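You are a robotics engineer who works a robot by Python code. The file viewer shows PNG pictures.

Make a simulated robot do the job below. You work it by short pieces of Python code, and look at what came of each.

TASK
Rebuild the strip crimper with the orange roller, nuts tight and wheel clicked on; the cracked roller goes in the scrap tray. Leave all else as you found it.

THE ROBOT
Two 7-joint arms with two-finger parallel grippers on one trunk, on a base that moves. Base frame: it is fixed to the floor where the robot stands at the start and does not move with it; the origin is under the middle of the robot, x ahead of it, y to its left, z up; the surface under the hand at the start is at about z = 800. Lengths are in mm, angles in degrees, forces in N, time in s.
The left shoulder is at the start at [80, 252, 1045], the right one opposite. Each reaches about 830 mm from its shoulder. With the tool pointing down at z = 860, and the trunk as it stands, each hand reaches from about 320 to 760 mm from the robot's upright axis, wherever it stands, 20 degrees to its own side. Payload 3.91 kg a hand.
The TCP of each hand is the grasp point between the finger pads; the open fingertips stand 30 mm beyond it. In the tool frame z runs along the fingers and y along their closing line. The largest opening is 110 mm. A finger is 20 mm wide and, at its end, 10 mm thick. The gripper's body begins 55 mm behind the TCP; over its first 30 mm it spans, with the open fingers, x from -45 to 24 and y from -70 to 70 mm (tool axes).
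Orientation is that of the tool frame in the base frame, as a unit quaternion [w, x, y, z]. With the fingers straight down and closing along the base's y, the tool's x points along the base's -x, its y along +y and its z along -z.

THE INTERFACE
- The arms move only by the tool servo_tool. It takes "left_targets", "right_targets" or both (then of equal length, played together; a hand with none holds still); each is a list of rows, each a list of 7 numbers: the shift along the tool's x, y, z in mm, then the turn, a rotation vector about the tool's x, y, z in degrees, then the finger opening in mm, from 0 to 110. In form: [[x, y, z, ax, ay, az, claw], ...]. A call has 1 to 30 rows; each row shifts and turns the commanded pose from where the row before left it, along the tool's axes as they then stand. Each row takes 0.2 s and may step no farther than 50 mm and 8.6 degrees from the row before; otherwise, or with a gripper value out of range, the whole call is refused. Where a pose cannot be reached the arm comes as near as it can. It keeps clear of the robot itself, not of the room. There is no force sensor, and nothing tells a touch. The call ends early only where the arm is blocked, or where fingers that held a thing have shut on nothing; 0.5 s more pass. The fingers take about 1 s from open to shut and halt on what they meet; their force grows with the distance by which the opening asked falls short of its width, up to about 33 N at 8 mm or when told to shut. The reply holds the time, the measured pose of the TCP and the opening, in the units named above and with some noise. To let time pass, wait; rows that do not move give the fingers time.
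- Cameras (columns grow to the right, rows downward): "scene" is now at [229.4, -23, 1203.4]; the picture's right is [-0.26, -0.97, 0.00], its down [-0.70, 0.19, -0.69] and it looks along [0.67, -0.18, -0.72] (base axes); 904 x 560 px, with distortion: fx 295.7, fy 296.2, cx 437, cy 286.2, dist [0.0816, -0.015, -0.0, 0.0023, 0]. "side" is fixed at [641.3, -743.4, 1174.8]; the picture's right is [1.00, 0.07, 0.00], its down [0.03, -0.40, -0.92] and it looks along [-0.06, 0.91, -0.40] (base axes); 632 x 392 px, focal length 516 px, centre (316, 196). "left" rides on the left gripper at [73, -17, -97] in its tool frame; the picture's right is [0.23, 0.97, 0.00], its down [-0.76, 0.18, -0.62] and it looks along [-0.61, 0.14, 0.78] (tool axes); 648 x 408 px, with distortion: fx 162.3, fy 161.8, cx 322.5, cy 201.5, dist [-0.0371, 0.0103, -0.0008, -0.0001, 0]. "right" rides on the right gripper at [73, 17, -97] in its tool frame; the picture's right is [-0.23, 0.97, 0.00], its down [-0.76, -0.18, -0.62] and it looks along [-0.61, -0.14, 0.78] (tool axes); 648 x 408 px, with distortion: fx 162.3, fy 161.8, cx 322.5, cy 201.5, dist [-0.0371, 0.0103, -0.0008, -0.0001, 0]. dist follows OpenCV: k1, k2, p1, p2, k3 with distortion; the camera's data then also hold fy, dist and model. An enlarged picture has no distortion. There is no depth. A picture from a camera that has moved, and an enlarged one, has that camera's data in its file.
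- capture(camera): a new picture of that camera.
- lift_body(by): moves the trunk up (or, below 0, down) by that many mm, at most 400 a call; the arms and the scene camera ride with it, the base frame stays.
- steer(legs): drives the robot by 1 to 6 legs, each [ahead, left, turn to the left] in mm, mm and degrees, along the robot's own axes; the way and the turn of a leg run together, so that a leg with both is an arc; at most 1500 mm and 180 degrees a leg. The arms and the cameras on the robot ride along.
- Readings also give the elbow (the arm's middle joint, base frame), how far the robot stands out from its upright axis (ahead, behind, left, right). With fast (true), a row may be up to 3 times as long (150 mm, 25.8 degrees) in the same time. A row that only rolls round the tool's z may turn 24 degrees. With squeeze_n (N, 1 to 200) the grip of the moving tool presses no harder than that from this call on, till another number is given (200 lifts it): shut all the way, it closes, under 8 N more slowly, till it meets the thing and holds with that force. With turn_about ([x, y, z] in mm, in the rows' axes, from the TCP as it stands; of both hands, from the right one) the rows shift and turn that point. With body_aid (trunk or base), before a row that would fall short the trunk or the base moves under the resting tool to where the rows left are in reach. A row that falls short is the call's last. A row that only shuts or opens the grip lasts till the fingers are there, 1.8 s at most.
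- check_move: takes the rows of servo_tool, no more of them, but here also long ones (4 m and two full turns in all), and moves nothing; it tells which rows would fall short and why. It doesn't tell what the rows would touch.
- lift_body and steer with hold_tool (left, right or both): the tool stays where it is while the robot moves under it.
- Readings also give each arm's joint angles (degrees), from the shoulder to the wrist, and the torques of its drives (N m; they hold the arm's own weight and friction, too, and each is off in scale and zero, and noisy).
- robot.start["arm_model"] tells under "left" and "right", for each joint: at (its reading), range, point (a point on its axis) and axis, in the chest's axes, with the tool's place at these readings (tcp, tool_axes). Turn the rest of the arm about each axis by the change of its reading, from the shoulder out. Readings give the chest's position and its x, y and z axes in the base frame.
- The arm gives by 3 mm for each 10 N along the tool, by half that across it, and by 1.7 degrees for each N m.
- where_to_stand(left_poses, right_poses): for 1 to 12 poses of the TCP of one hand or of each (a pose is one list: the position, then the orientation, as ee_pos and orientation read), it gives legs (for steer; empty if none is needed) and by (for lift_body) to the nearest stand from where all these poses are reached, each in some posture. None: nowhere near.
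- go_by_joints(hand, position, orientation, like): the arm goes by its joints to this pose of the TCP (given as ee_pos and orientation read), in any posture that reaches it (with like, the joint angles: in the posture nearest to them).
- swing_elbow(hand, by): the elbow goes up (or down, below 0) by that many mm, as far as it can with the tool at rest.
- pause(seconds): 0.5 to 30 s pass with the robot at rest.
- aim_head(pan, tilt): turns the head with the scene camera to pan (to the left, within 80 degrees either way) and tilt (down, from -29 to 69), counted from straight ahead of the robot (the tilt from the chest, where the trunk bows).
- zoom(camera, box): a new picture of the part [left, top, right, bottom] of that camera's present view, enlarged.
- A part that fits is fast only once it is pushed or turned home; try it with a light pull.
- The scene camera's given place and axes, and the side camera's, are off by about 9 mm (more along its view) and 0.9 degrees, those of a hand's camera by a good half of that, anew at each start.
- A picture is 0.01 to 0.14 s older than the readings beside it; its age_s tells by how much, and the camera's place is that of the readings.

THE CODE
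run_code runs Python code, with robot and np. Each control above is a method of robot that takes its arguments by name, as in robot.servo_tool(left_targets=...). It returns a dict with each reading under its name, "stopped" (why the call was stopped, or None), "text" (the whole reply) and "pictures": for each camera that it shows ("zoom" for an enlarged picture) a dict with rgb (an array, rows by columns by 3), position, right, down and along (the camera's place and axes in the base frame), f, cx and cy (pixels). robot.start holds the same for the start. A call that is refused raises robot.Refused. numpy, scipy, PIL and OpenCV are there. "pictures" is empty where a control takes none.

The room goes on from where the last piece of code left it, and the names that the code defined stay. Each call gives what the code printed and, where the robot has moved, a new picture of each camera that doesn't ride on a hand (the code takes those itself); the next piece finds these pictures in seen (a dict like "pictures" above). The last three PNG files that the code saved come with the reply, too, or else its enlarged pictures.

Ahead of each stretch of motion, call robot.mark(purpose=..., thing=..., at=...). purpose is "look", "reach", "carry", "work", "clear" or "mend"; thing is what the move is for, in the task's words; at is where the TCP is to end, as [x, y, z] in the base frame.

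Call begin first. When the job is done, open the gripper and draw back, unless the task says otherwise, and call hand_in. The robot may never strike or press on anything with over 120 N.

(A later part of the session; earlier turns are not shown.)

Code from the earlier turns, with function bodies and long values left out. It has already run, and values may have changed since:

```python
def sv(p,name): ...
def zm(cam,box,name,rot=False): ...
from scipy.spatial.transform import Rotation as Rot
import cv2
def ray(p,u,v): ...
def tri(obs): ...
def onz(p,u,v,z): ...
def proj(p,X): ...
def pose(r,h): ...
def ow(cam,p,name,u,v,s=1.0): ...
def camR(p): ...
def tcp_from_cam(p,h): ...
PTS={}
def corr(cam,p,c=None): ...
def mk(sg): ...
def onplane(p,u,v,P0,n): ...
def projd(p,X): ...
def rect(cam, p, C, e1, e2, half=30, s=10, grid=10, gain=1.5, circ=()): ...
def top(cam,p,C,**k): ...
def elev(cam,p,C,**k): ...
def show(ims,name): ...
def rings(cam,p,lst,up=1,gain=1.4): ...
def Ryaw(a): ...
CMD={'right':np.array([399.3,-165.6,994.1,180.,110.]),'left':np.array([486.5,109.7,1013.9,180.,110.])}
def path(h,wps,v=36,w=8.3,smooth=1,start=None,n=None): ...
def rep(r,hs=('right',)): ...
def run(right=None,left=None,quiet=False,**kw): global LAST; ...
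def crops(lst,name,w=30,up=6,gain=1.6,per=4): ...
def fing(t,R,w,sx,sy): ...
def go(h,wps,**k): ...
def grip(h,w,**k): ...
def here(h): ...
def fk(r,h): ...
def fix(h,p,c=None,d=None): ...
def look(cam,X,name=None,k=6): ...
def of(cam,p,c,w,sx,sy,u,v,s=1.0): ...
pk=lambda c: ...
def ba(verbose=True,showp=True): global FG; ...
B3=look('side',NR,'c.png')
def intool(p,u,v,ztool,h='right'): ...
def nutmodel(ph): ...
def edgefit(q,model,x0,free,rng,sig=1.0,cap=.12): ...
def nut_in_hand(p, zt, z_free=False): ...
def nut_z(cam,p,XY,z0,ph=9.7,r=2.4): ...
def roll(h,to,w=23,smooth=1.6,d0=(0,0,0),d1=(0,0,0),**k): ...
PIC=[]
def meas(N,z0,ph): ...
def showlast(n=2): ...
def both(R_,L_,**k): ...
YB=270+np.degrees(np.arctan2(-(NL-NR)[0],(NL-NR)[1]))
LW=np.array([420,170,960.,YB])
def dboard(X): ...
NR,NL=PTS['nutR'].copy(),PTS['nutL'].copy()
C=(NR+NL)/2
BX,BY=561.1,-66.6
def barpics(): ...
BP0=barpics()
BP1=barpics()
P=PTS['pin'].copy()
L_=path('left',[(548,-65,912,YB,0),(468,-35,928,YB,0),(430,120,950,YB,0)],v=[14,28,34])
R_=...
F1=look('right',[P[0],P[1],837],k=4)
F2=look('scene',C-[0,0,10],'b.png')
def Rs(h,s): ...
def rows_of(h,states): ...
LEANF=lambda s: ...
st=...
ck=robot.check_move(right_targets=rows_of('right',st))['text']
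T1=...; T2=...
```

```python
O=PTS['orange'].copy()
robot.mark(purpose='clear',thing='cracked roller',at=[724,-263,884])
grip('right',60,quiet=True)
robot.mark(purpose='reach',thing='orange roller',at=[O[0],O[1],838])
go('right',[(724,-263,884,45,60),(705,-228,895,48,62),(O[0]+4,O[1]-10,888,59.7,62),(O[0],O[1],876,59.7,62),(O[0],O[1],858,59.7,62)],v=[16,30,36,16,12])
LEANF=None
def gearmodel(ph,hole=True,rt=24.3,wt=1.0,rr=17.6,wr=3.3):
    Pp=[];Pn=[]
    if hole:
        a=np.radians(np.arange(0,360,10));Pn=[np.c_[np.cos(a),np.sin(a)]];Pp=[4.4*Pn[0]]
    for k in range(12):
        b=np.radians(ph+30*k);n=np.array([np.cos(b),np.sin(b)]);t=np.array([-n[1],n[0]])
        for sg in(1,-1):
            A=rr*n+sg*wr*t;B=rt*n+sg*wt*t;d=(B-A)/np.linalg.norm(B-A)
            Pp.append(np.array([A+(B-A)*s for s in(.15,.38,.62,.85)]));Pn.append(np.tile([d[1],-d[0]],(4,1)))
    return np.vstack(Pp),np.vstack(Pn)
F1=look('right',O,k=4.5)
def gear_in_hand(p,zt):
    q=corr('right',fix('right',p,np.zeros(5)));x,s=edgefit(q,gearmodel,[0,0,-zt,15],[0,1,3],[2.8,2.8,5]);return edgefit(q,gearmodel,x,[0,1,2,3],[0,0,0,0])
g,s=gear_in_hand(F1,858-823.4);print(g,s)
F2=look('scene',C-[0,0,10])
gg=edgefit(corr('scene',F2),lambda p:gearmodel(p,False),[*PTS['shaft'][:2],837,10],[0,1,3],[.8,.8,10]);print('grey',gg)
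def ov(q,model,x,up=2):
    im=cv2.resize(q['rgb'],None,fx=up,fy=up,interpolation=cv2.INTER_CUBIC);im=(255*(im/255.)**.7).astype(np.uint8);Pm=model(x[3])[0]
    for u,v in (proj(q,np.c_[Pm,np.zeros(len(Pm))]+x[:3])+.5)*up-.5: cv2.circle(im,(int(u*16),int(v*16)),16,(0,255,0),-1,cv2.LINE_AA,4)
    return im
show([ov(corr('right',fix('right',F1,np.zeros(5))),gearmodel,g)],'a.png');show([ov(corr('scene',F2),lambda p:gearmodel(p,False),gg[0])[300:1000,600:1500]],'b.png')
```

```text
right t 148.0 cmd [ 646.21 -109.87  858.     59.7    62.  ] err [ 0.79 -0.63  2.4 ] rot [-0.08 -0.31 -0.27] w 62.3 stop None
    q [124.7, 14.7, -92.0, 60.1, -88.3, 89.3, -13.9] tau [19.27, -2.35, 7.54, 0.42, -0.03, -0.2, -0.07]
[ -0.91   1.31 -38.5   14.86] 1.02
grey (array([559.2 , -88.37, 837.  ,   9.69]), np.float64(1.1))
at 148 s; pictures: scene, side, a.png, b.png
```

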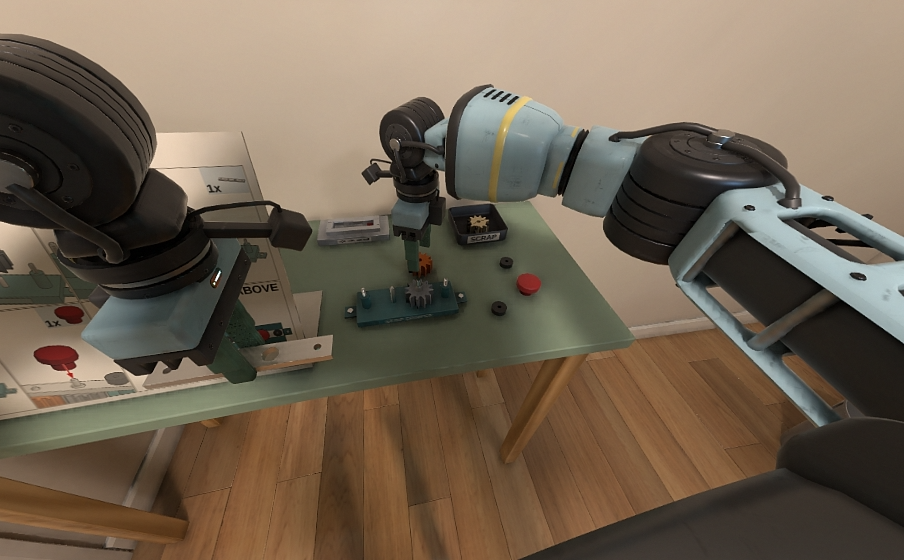

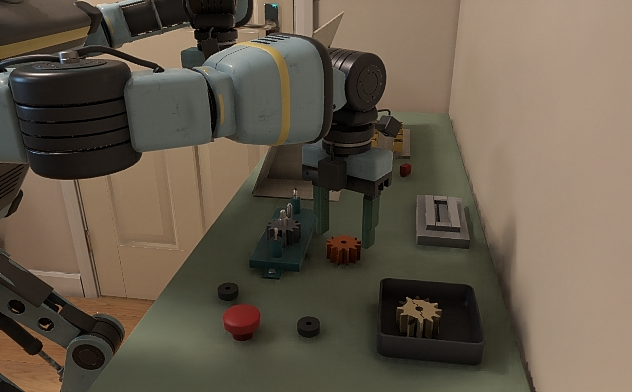

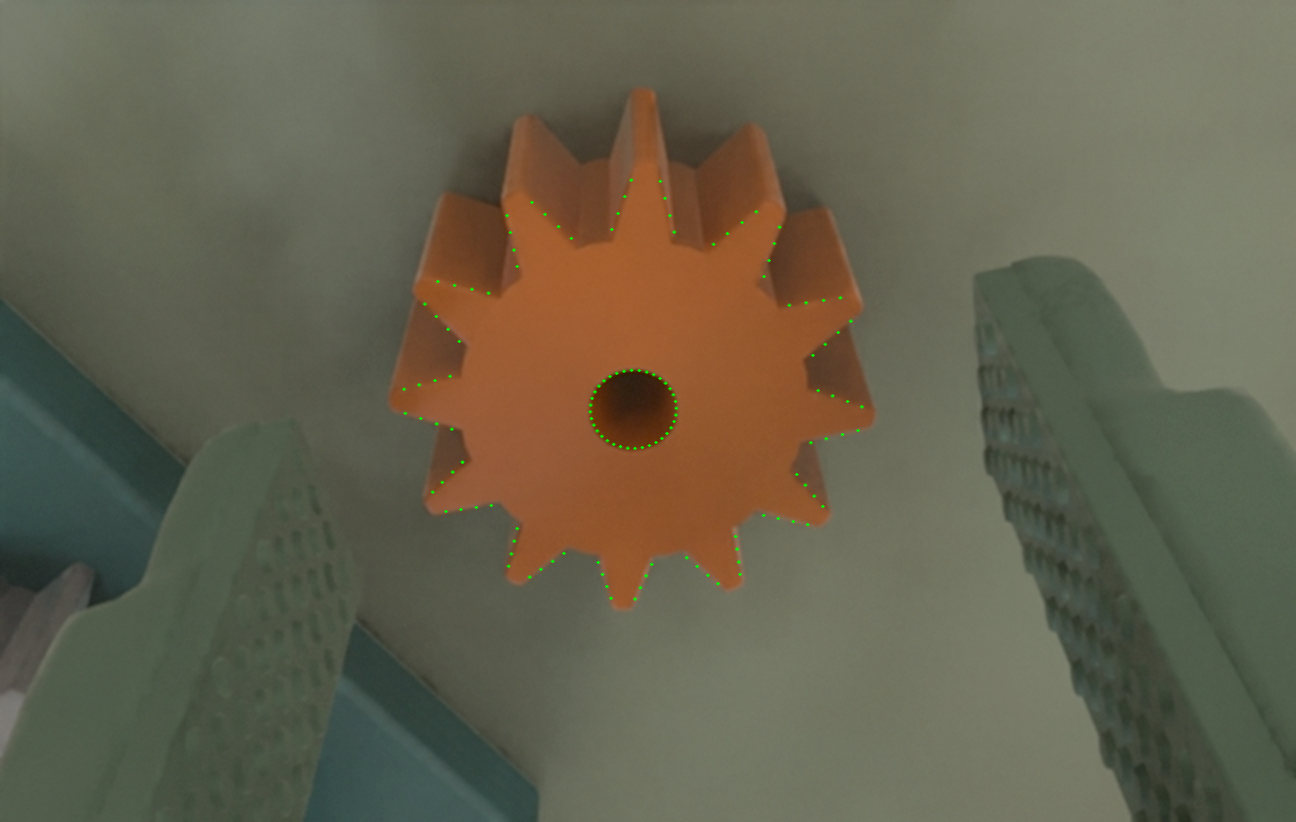

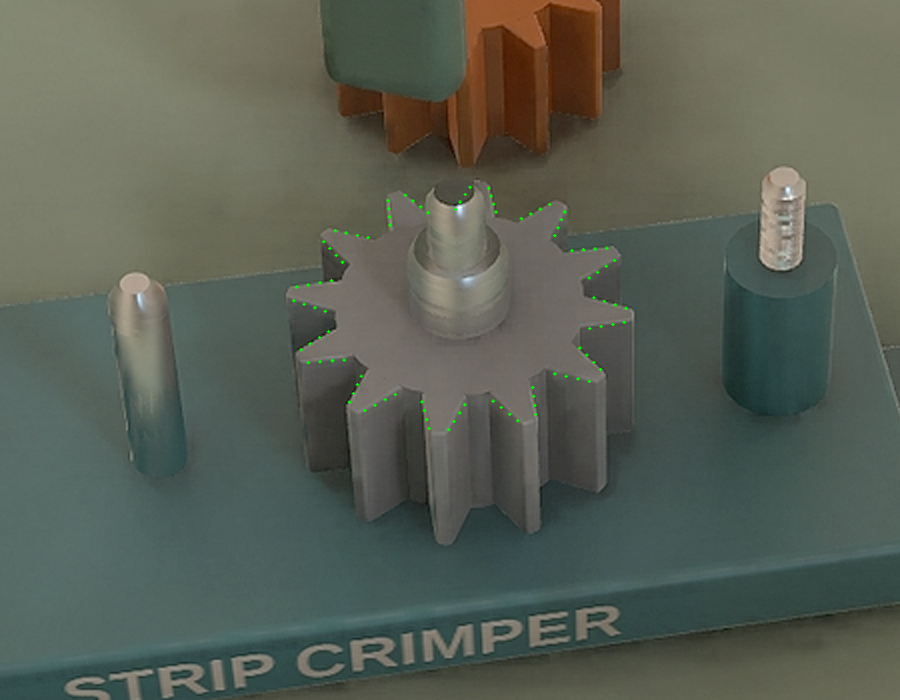

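```python
go('right',[(645.0,-110.2,837.5,59.7,58)],v=11)
grip('right',0)
F1=look('right',O,k=4.5);print(gear_in_hand(F1,15));F0=look('side',O)
print('side',edgefit(corr('side',F0),gearmodel,[*O,14.7],[0,1,3],[2,2,5]))
robot.mark(purpose='carry',thing='orange roller',at=[P[0],P[1],851])
go('right',[(645,-110.2,865,59.7,0),(635,-100,906,62,0),(P[0]+8,P[1]-4,910,69.7,0),(P[0],P[1],902,69.7,0),(P[0],P[1],891.5,69.7,0)],v=[18,30,32,12,6])
F1=look('right',[P[0],P[1],877],k=4.5);g,s=gear_in_hand(F1,15);print(g,s)
F2=look('scene',[P[0],P[1]-15,860],'b.png');F3=look('side',[P[0],P[1],858],'c.png')
for c,p in(('scene',F2),('side',F3)): print(c,edgefit(corr(c,p),gearmodel,[P[0],P[1],877,24.7],[0,1,3],[2.4,2.4,5]))
sv(F1,'a.png')
```

```text
right t 149.1 cmd [ 645.  -110.2  837.5   59.7   58. ] err [-0.5 -0.8  0.6] rot [-0.1  -0.06 -0.27] w 58.8 stop None
    q [122.9, 14.9, -92.6, 60.6, -89.2, 87.5, -13.7] tau [19.44, -1.76, 7.93, 0.27, -0.13, -0.31, 0.0]
right t 150.1 cmd [ 645.  -110.2  837.5   59.7    0. ] err [-0.5 -1.   0.6] rot [-0.1  -0.06 -0.27] w 46.7 stop None
    q [122.9, 14.9, -92.6, 60.5, -89.2, 87.5, -13.7] tau [19.45, -2.92, 8.18, 0.19, -0.09, -0.2, -0.08]
(array([ -1.22,   0.38, -18.79,  15.09]), np.float64(1.03))
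side (array([ 646.24, -110.24,  823.37,   14.22]), np.float64(1.15))
right t 152.4 cmd [563.02 -44.2  891.5   69.7    0.  ] err [ 0.58 -0.5   1.4 ] rot [ 0.09  0.07 -0.22] w 46.7 stop None
    q [128.0, 15.2, -90.7, 80.5, -85.5, 91.4, -4.2] tau [18.33, -2.77, 9.08, 0.01, -0.16, -0.23, 0.03]
[ -1.04   0.36 -18.47  14.98] 1.02
scene (array([563.08, -43.36, 877.  ,  24.85]), np.float64(0.49))
side (array([563.  , -42.28, 877.  ,  24.39]), np.float64(1.18))
at 152 s; pictures: scene, side, b.png, c.png, a.png
```

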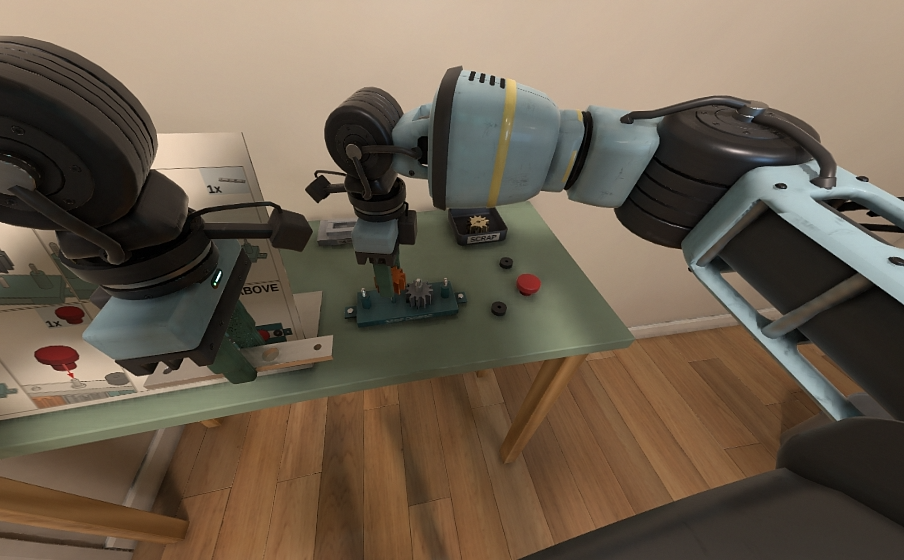

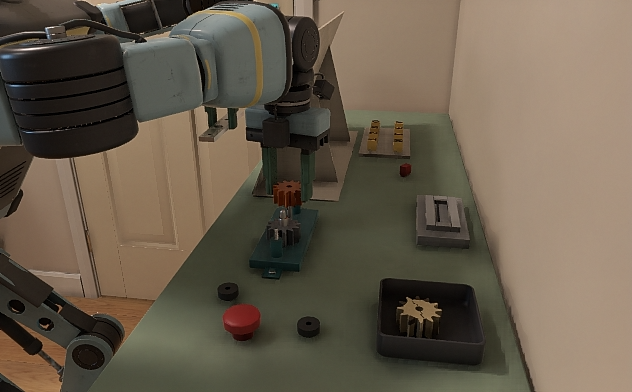

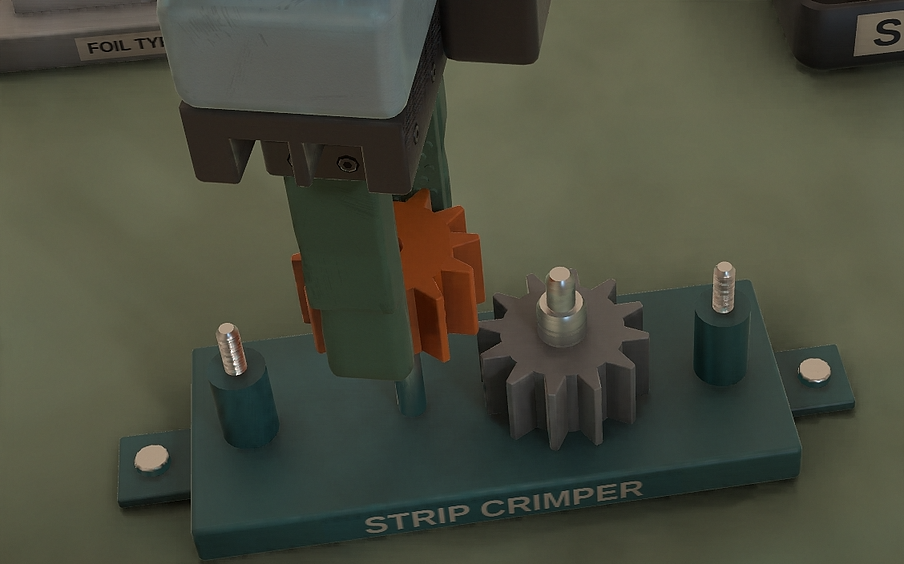

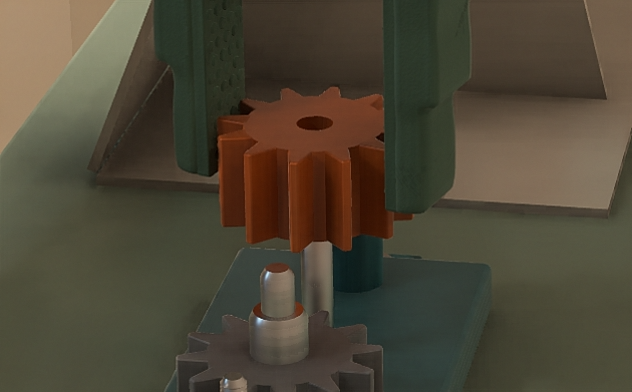

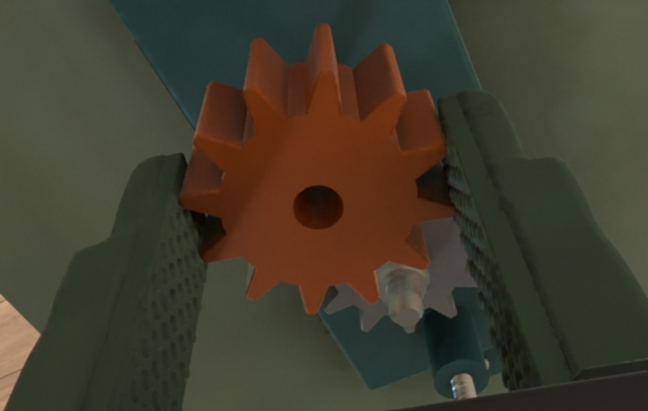

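```python
robot.mark(purpose='work',thing='orange roller',at=[563.2,-44.8,850.5])
go('right',[(563.2,-44.8,889,69.8,0),(563.2,-44.8,870,69.8,0)],v=[3,4.5])
F3=look('side',[P[0],P[1],850]);g,s=edgefit(corr('side',F3),gearmodel,[P[0],P[1],858,24.7],[0,2],[.8,6]);print(g,s)
if g[2]<858.3 and s>.7:
    go('right',[(563.2,-44.8,856,69.8,0),(563.2,-44.8,850,69.8,0)],v=[6,3])
F4=look('side',[P[0],P[1],850]);print(edgefit(corr('side',F4),gearmodel,[P[0],P[1],838,24.7],[0,2],[.8,4]))
show([F3['rgb'],F4['rgb']],'a.png');F2=look('scene',C-[0,0,20],'b.png')
```

```text
right t 154.1 cmd [563.2 -44.8 870.   69.8   0. ] err [0.1 0.1 2.3] rot [ 0.03  0.16 -0.32] w 46.7 stop None
    q [126.1, 15.3, -91.6, 80.5, -86.9, 89.7, -4.3] tau [18.35, -2.61, 9.32, -1.17, -0.73, -0.67, -0.03]
[563.69 -44.2  855.8   24.7 ] 1.12
right t 155.4 cmd [563.2 -44.8 850.   69.8   0. ] err [ 0.6 -0.6  2.8] rot [ 0.07 -0.09 -0.32] w 46.7 stop None
    q [124.5, 15.5, -92.5, 81.0, -88.4, 88.1, -4.0] tau [17.1, -2.32, 8.44, 0.36, -0.28, -0.47, -0.11]
(array([563.29, -44.2 , 837.08,  24.7 ]), np.float64(0.88))
at 155 s; pictures: scene, side, a.png, b.png
```

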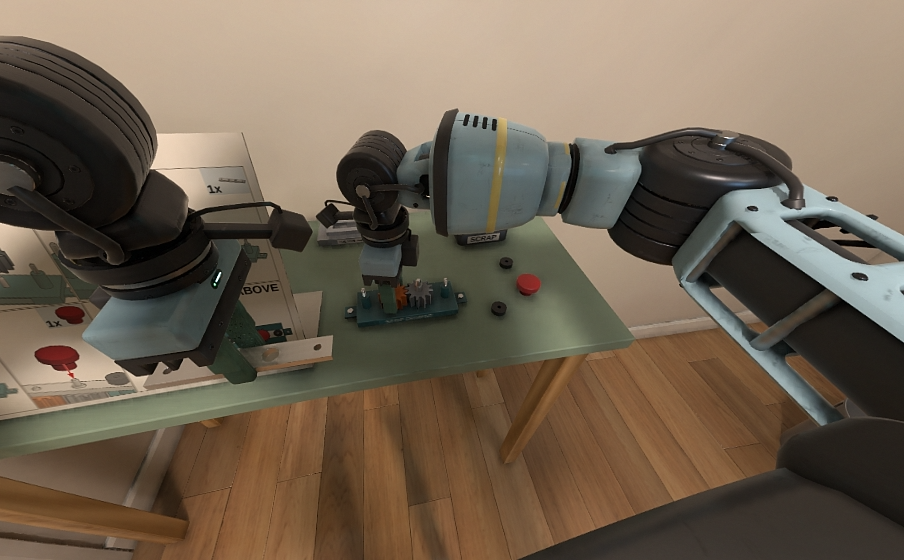

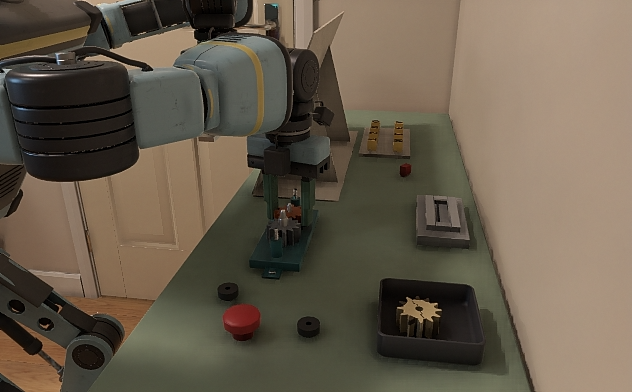

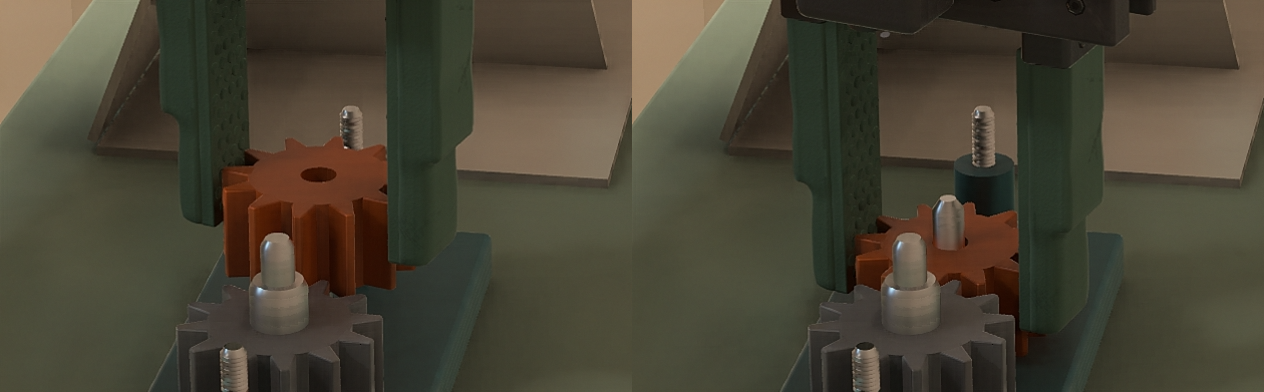

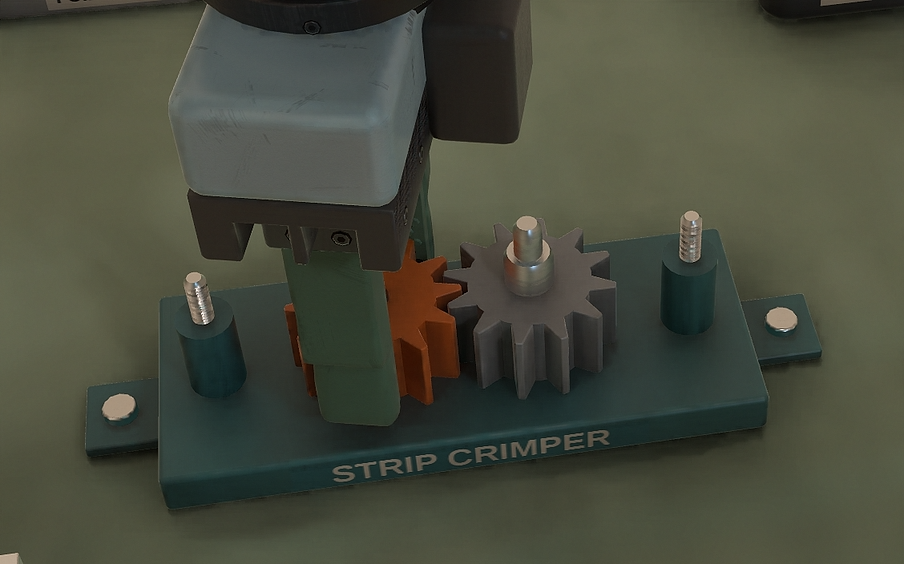

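```python
robot.mark(purpose='clear',thing='orange roller',at=[563.2,-44.8,900])
grip('right',60,quiet=True)
R_=path('right',[(563.2,-44.8,885,69.8,60),(568,-56,906,68,56),(606,-255,892,55,40),(609.5,-275.8,872,54,38),(609.5,-275.8,848,54,38)],v=[16,22,42,24,12])
L_=[CMD['left'].copy()]*7+path('left',[(468,-35,928,YB,0),(548,-65,912,YB,0),(BX,BY,905,YB,0),(BX,BY,893.5,YB,0)],v=[34,28,12,6])
robot.mark(purpose='carry',thing='bar of the strip crimper',at=[BX,BY,868.5])
both(R_,L_)
BP2=barpics()
show([p['rgb'] for p in BP2[:3]],'a.png');sv(BP2[3],'b.png')
def barmodel(ph):
    b=np.radians(ph);e=np.array([np.cos(b),np.sin(b)]);t=np.array([-e[1],e[0]]);a=np.radians(np.arange(0,360,15));n=np.c_[np.cos(a),np.sin(a)];Pp=[];Pn=[]
    for s,r_ in((68,3.6),(22,4.7),(-22,7.7),(-68,3.6)): Pp.append(s*t+r_*n);Pn.append(n)
    for sg in(1,-1):
        ss=np.r_[np.arange(-80,-14,6),np.arange(20,81,6)];Pp.append(sg*13*e+ss[:,None]*t);Pn.append(np.tile(e,(len(ss),1)))
        ss=np.arange(-12,13,3);Pp.append(sg*83*t+ss[:,None]*e);Pn.append(np.tile(t,(len(ss),1)))
    return np.vstack(Pp),np.vstack(Pn)
for B,z in((BP0,846.1),(BP1,872.8),(BP2,870.3)):
    print(edgefit(corr('scene',B[3]),barmodel,[C[0],C[1],z,-5.4],[0,1,3],[2.4,2.4,0]))
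ims=[]
for B,z in((BP0,846.1),(BP1,872.8),(BP2,870.3)):
    ims.append(np.vstack([top('left',B[0],[*NR[:2],z],half=10,s=20,grid=2,circ=(3.6,)),top('left',B[0],[*NR[:2],854.6],half=10,s=20,grid=2,circ=(2,))]))
show(ims,'c.png')
```

```text
20 every row is in reach
right t 160.6 cmd [ 609.5 -275.8  848.    54.    38. ] err [-0.9  0.5  0.2] rot [ 0.05 -0.1   0.  ] w 37.6 stop None
    q [124.1, 40.6, -92.8, 79.6, -88.9, 87.9, -15.0] tau [17.59, -2.31, 9.37, 0.5, 0.0, -0.15, -0.09]
left t 160.6 cmd [561.1  -66.6  893.5  264.56   0.  ] err [-0.2  0.5 -0.6] rot [ 0.08  0.08 -0.15] w 24.9 stop None
    q [129.4, -3.6, -93.0, 62.5, -83.0, 89.9, -29.6] tau [21.8, 3.6, 8.35, -1.48, 0.29, 0.09, -0.15]
(array([560.75, -66.4 , 846.1 ,  -5.42]), np.float64(1.46))
(array([561.33, -66.6 , 872.8 ,  -5.34]), np.float64(1.39))
(array([561.74, -66.95, 870.3 ,  -5.44]), np.float64(1.32))
at 161 s; pictures: scene, side, a.png, b.png, c.png
```

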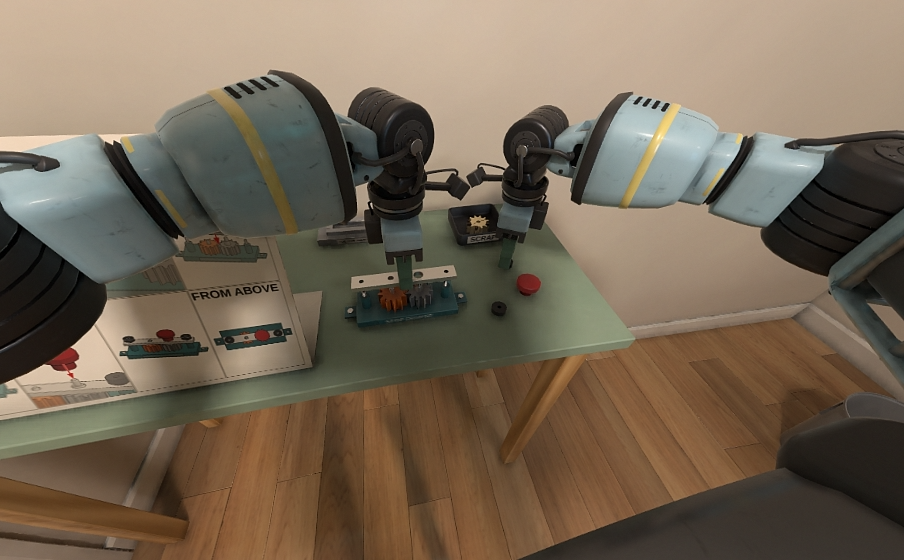

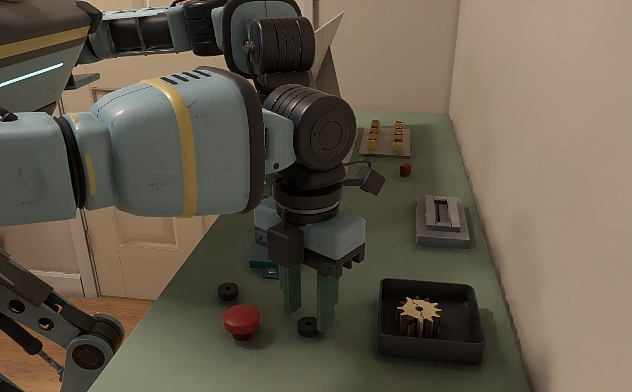

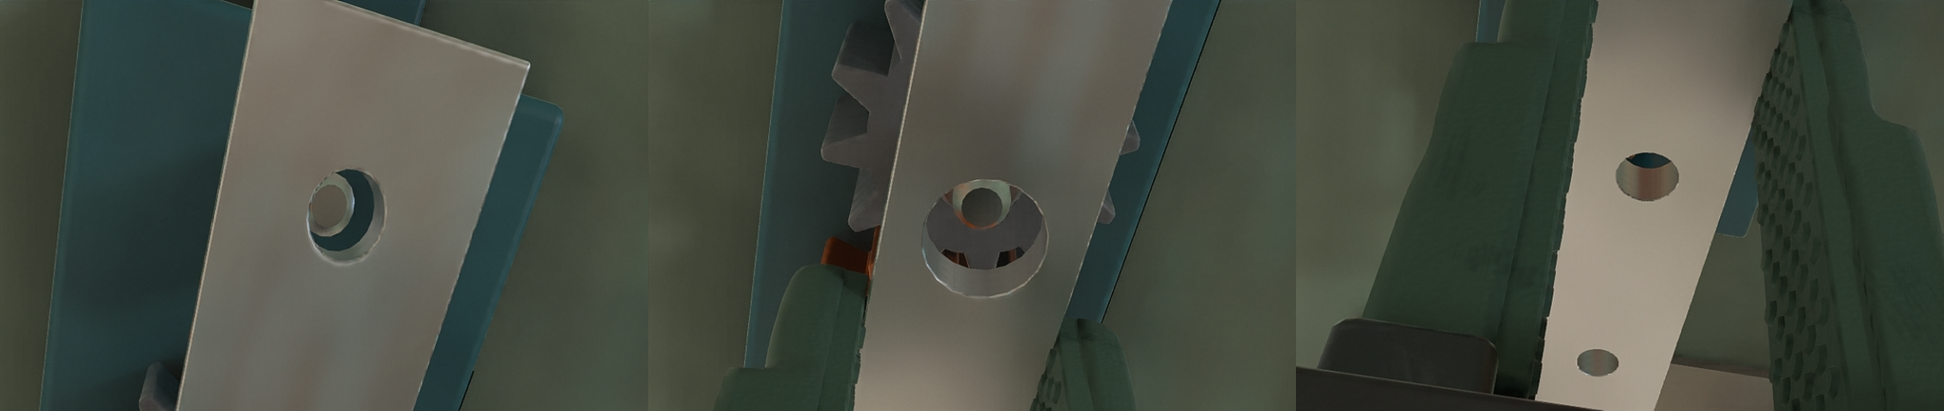

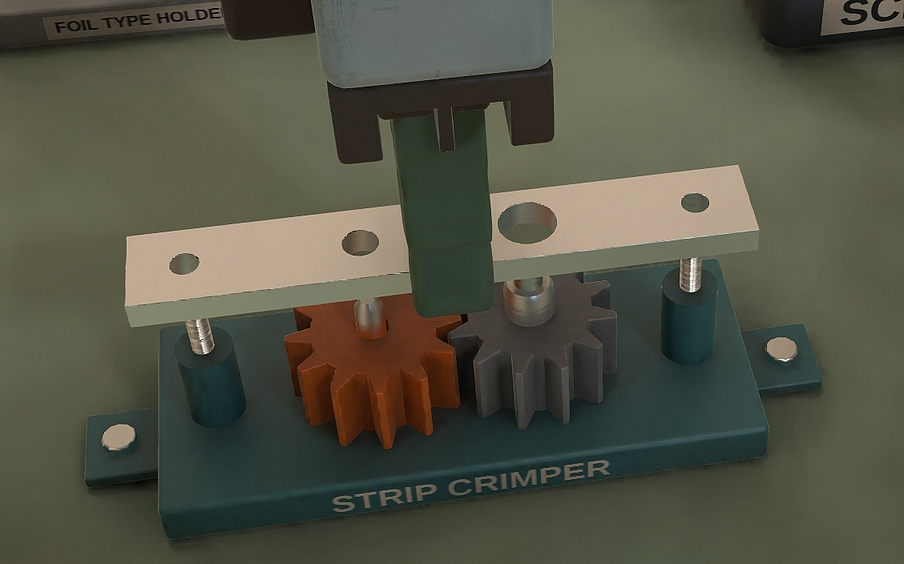

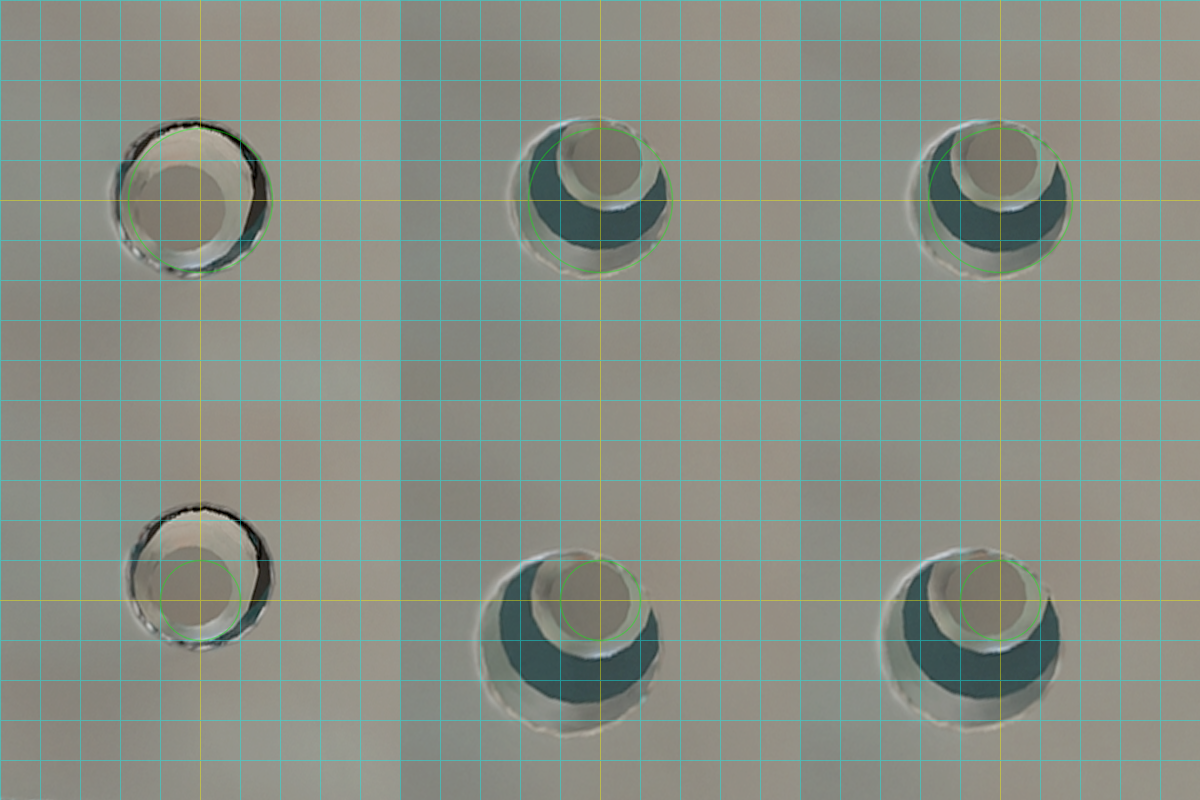

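```python
go('left',[(BX,BY,881,YB,0)],v=4)
q=look('scene',C-[0,0,8]);g,s=edgefit(corr('scene',q),barmodel,[560.9,C[1],859,-5.4],[1,2],[.8,4.8]);print(g,s)
if g[2]<859.5 and s>1:
    go('left',[(BX,BY,868.3,YB,0)],v=3.5)
BP3=barpics();print(edgefit(corr('scene',BP3[3]),barmodel,[560.9,C[1],847,-5.4],[1,2],[.8,4]))
show([p['rgb'] for p in BP3[:3]],'a.png');show([q['rgb'],BP3[3]['rgb']],'b.png')
A2=look('right',[609.5,-275.8,813],'c.png');print(nut_in_hand(A2,35,True))
```

```text
left t 161.9 cmd [561.1  -66.6  881.   264.56   0.  ] err [-0.8  1.2 -2.7] rot [ 0.08 -0.08 -0.15] w 24.9 stop None
    q [128.2, -3.6, -93.7, 62.6, -83.9, 88.8, -29.6] tau [22.34, 3.25, 8.59, -1.48, 0.32, 0.12, -0.19]
[560.9  -66.49 857.98  -5.4 ] 1.43
left t 163.2 cmd [561.1  -66.6  868.3  264.56   0.  ] err [ 0.4  0.6 -0.3] rot [ 0.16 -0.01 -0.15] w 24.9 stop None
    q [127.2, -3.6, -94.3, 62.7, -84.5, 87.9, -29.5] tau [20.38, 2.47, 8.02, -1.66, 0.3, 0.01, -0.2]
(array([560.9 , -66.19, 847.3 ,  -5.4 ]), np.float64(1.33))
(array([ -1.69,  -1.6 , -35.61,   1.43]), np.float64(1.28))
at 163 s; pictures: scene, side, a.png, b.png, c.png
```

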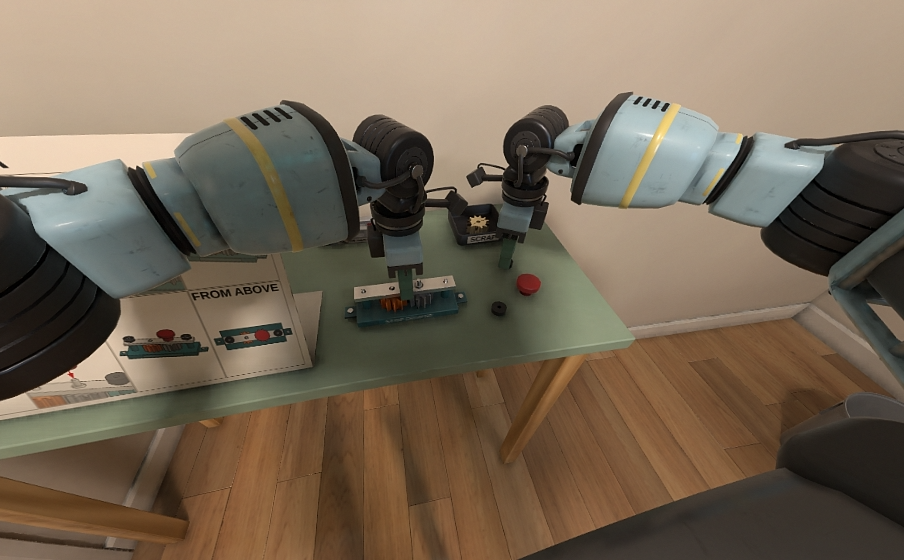

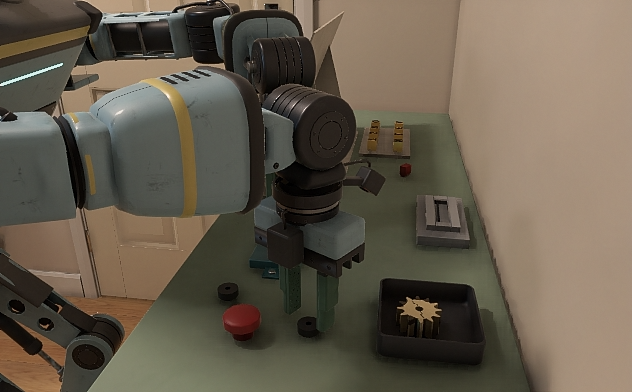

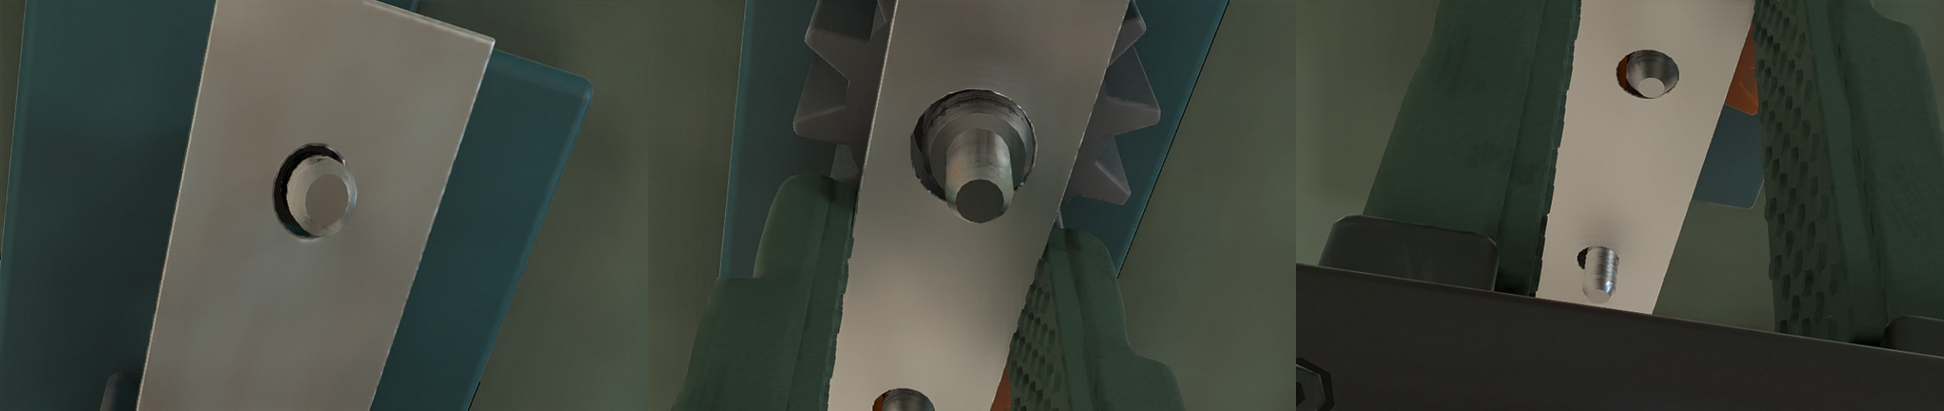

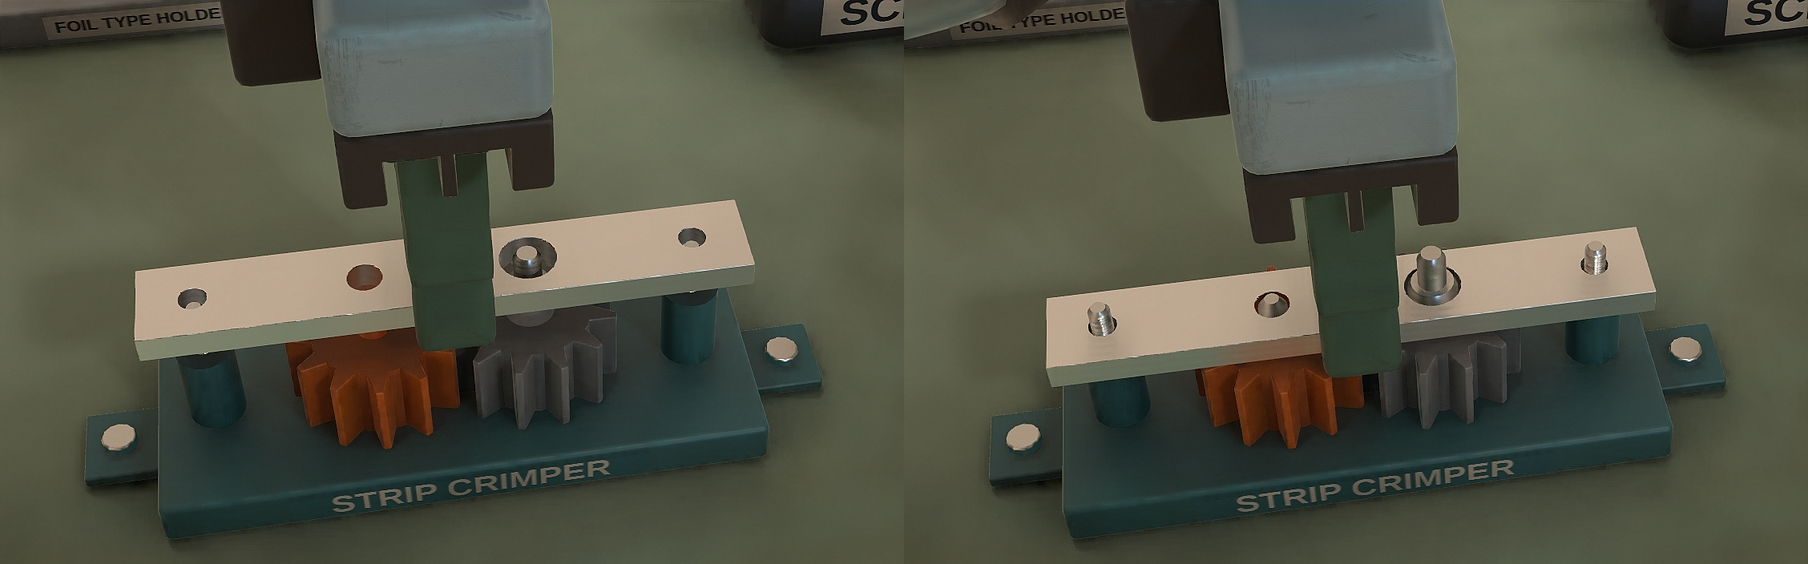

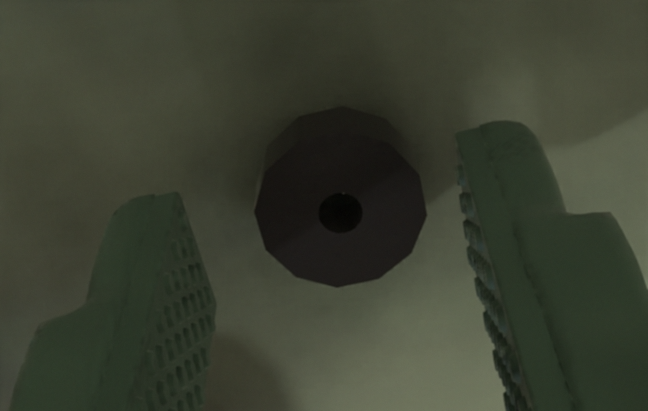

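```python
robot.mark(purpose='clear',thing='bar of the strip crimper',at=LW[:3].tolist())
grip('left',42,quiet=True)
L_=path('left',[(BX,BY,900,YB,44),(535,-62,915,YB,46),(445,15,935,YB,50),(*LW,60)],v=[14,24,34,40])
R_=path('right',[(609.4,-277.7,841,55,37),(609.4,-277.7,832.7,55,36)],v=6)
both(R_,L_)
robot.mark(purpose='reach',thing='left nut',at=[609.4,-277.7,832.7])
A2=look('right',[609.4,-277.7,813]);g,s=nut_in_hand(A2,20,True);print(g,s)
if np.abs(g[:2]).max()<1.6:
    grip('right',0);A2=look('right',[609.4,-277.7,813],'a.png');print(nut_in_hand(A2,20,True))
q=look('scene',C-[0,0,15],'b.png');print(edgefit(corr('scene',q),barmodel,[560.9,C[1],846.1,-5.4],[0,1,3],[2,.8,0]))
```

```text
13 every row is in reach
right t 166.8 cmd [ 609.4 -277.7  832.7   55.    36. ] err [-1.2  0.4  0.2] rot [ 0.15 -0.05 -0.23] w 37.6 stop None
    q [122.6, 40.7, -93.1, 79.4, -89.7, 86.5, -16.1] tau [17.11, -2.88, 9.26, 0.13, 0.04, -0.1, -0.12]
left t 166.8 cmd [420.   170.   960.   264.56  60.  ] err [-0.5 -1.4 -0.9] rot [-0.16  0.01 -0.15] w 60.1 stop None
    q [136.8, 44.3, -86.6, 121.9, -74.8, 95.5, -17.0] tau [16.66, 0.03, 8.3, -2.4, 0.47, 0.21, -0.14]
[  0.27  -0.18 -20.84   0.07] 1.18
right t 167.4 cmd [ 609.4 -277.7  832.7   55.     0. ] err [-1.2  0.4  0.2] rot [ 0.15 -0.05 -0.23] w 24.0 stop None
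    q [122.6, 40.7, -93.1, 79.4, -89.7, 86.5, -16.1] tau [17.54, -2.0, 9.12, 0.23, 0.03, -0.23, -0.07]
(array([  0.05,   0.04, -21.11,   0.9 ]), np.float64(1.13))
(array([562.05, -66.14, 846.1 ,  -5.41]), np.float64(1.36))
at 167 s; pictures: scene, side, a.png, b.png
```

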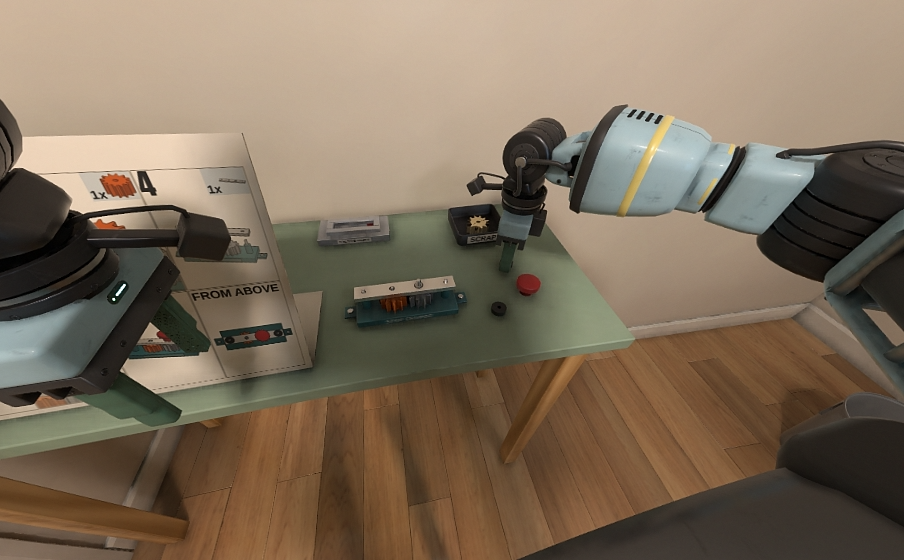

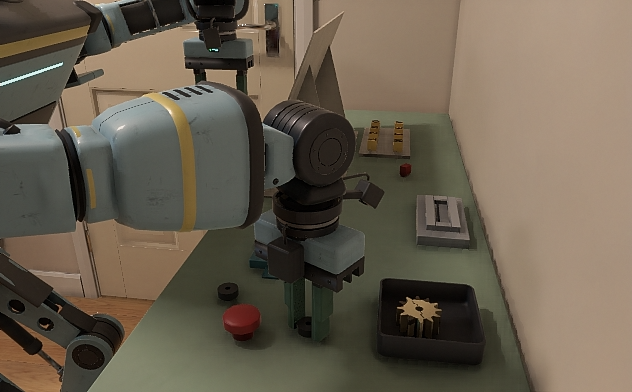

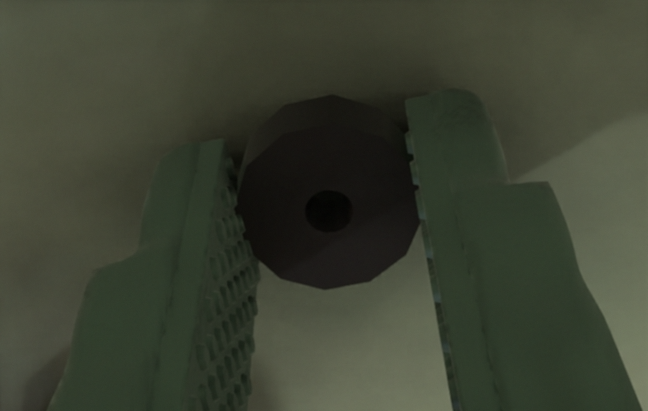

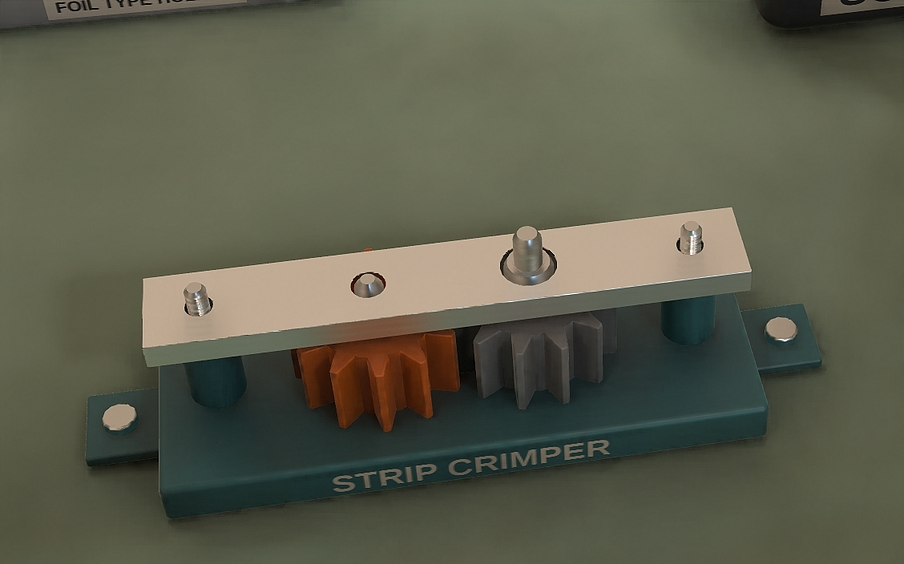

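```python
robot.mark(purpose='carry',thing='left nut',at=[567.4,1.0,883])
go('right',[(609.4,-277.7,865,55,0),(604,-245,905,55,0),(571,-14,910,58,0),(567.4,1.0,902,58,0),(567.4,1.0,891,58,0)],v=[20,32,42,12,6])
a=look('right',[*NL[:2],870]);b=look('side',NL);c=look('scene',NL);PIC.append((a,b,c));print(nut_in_hand(a,21,True))
def nut3d(b,c,X,ph):
    x=np.array([*X,ph],float)
    for it in range(2):
        x,s1=edgefit(corr('side',b),nutmodel,x,[0,2],[2.4,2.4] if it==0 else [0,0])
        y,s2=edgefit(corr('scene',c),nutmodel,x,[1],[2.4]);x[1]=y[1]
    return x,s1,s2
print(nut3d(b,c,[*NL[:2],870],-1))
print('ref threaded',nut3d(PIC[-3][1],PIC[-3][2],[*NL[:2],863.3],-8.6))
q=look('side',C-[0,0,15]);print('bar',edgefit(corr('side',q),barmodel,[561.5,-66.2,846.1,-5.4],[0,2],[1.2,1.2]),'was',edgefit(corr('side',B3),barmodel,[561,-66.5,846.1,-5.4],[0,2],[1.2,1.2]))
showlast(1)
```

```text
right t 170.5 cmd [567.4   1.  891.   58.    0. ] err [-1.5 -0.3  1.7] rot [ 0.06 -0.1  -0.1 ] w 24.0 stop None
    q [127.5, 7.7, -90.2, 73.3, -86.1, 91.5, 7.8] tau [18.0, -1.87, 9.11, 0.66, 0.04, -0.24, 0.0]
(array([  0.08,   0.03, -21.01,   0.59]), np.float64(1.19))
(array([566.86,   0.34, 870.87,  -1.  ]), np.float64(1.07), np.float64(0.7))
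ref threaded (array([567.19,   1.16, 863.33,  -8.6 ]), np.float64(1.1), np.float64(0.77))
bar (array([561.68, -66.2 , 846.24,  -5.4 ]), np.float64(1.02)) was (array([560.97, -66.5 , 846.4 ,  -5.4 ]), np.float64(0.69))
at 171 s; pictures: scene, side, a.png, b.png, c.png
```

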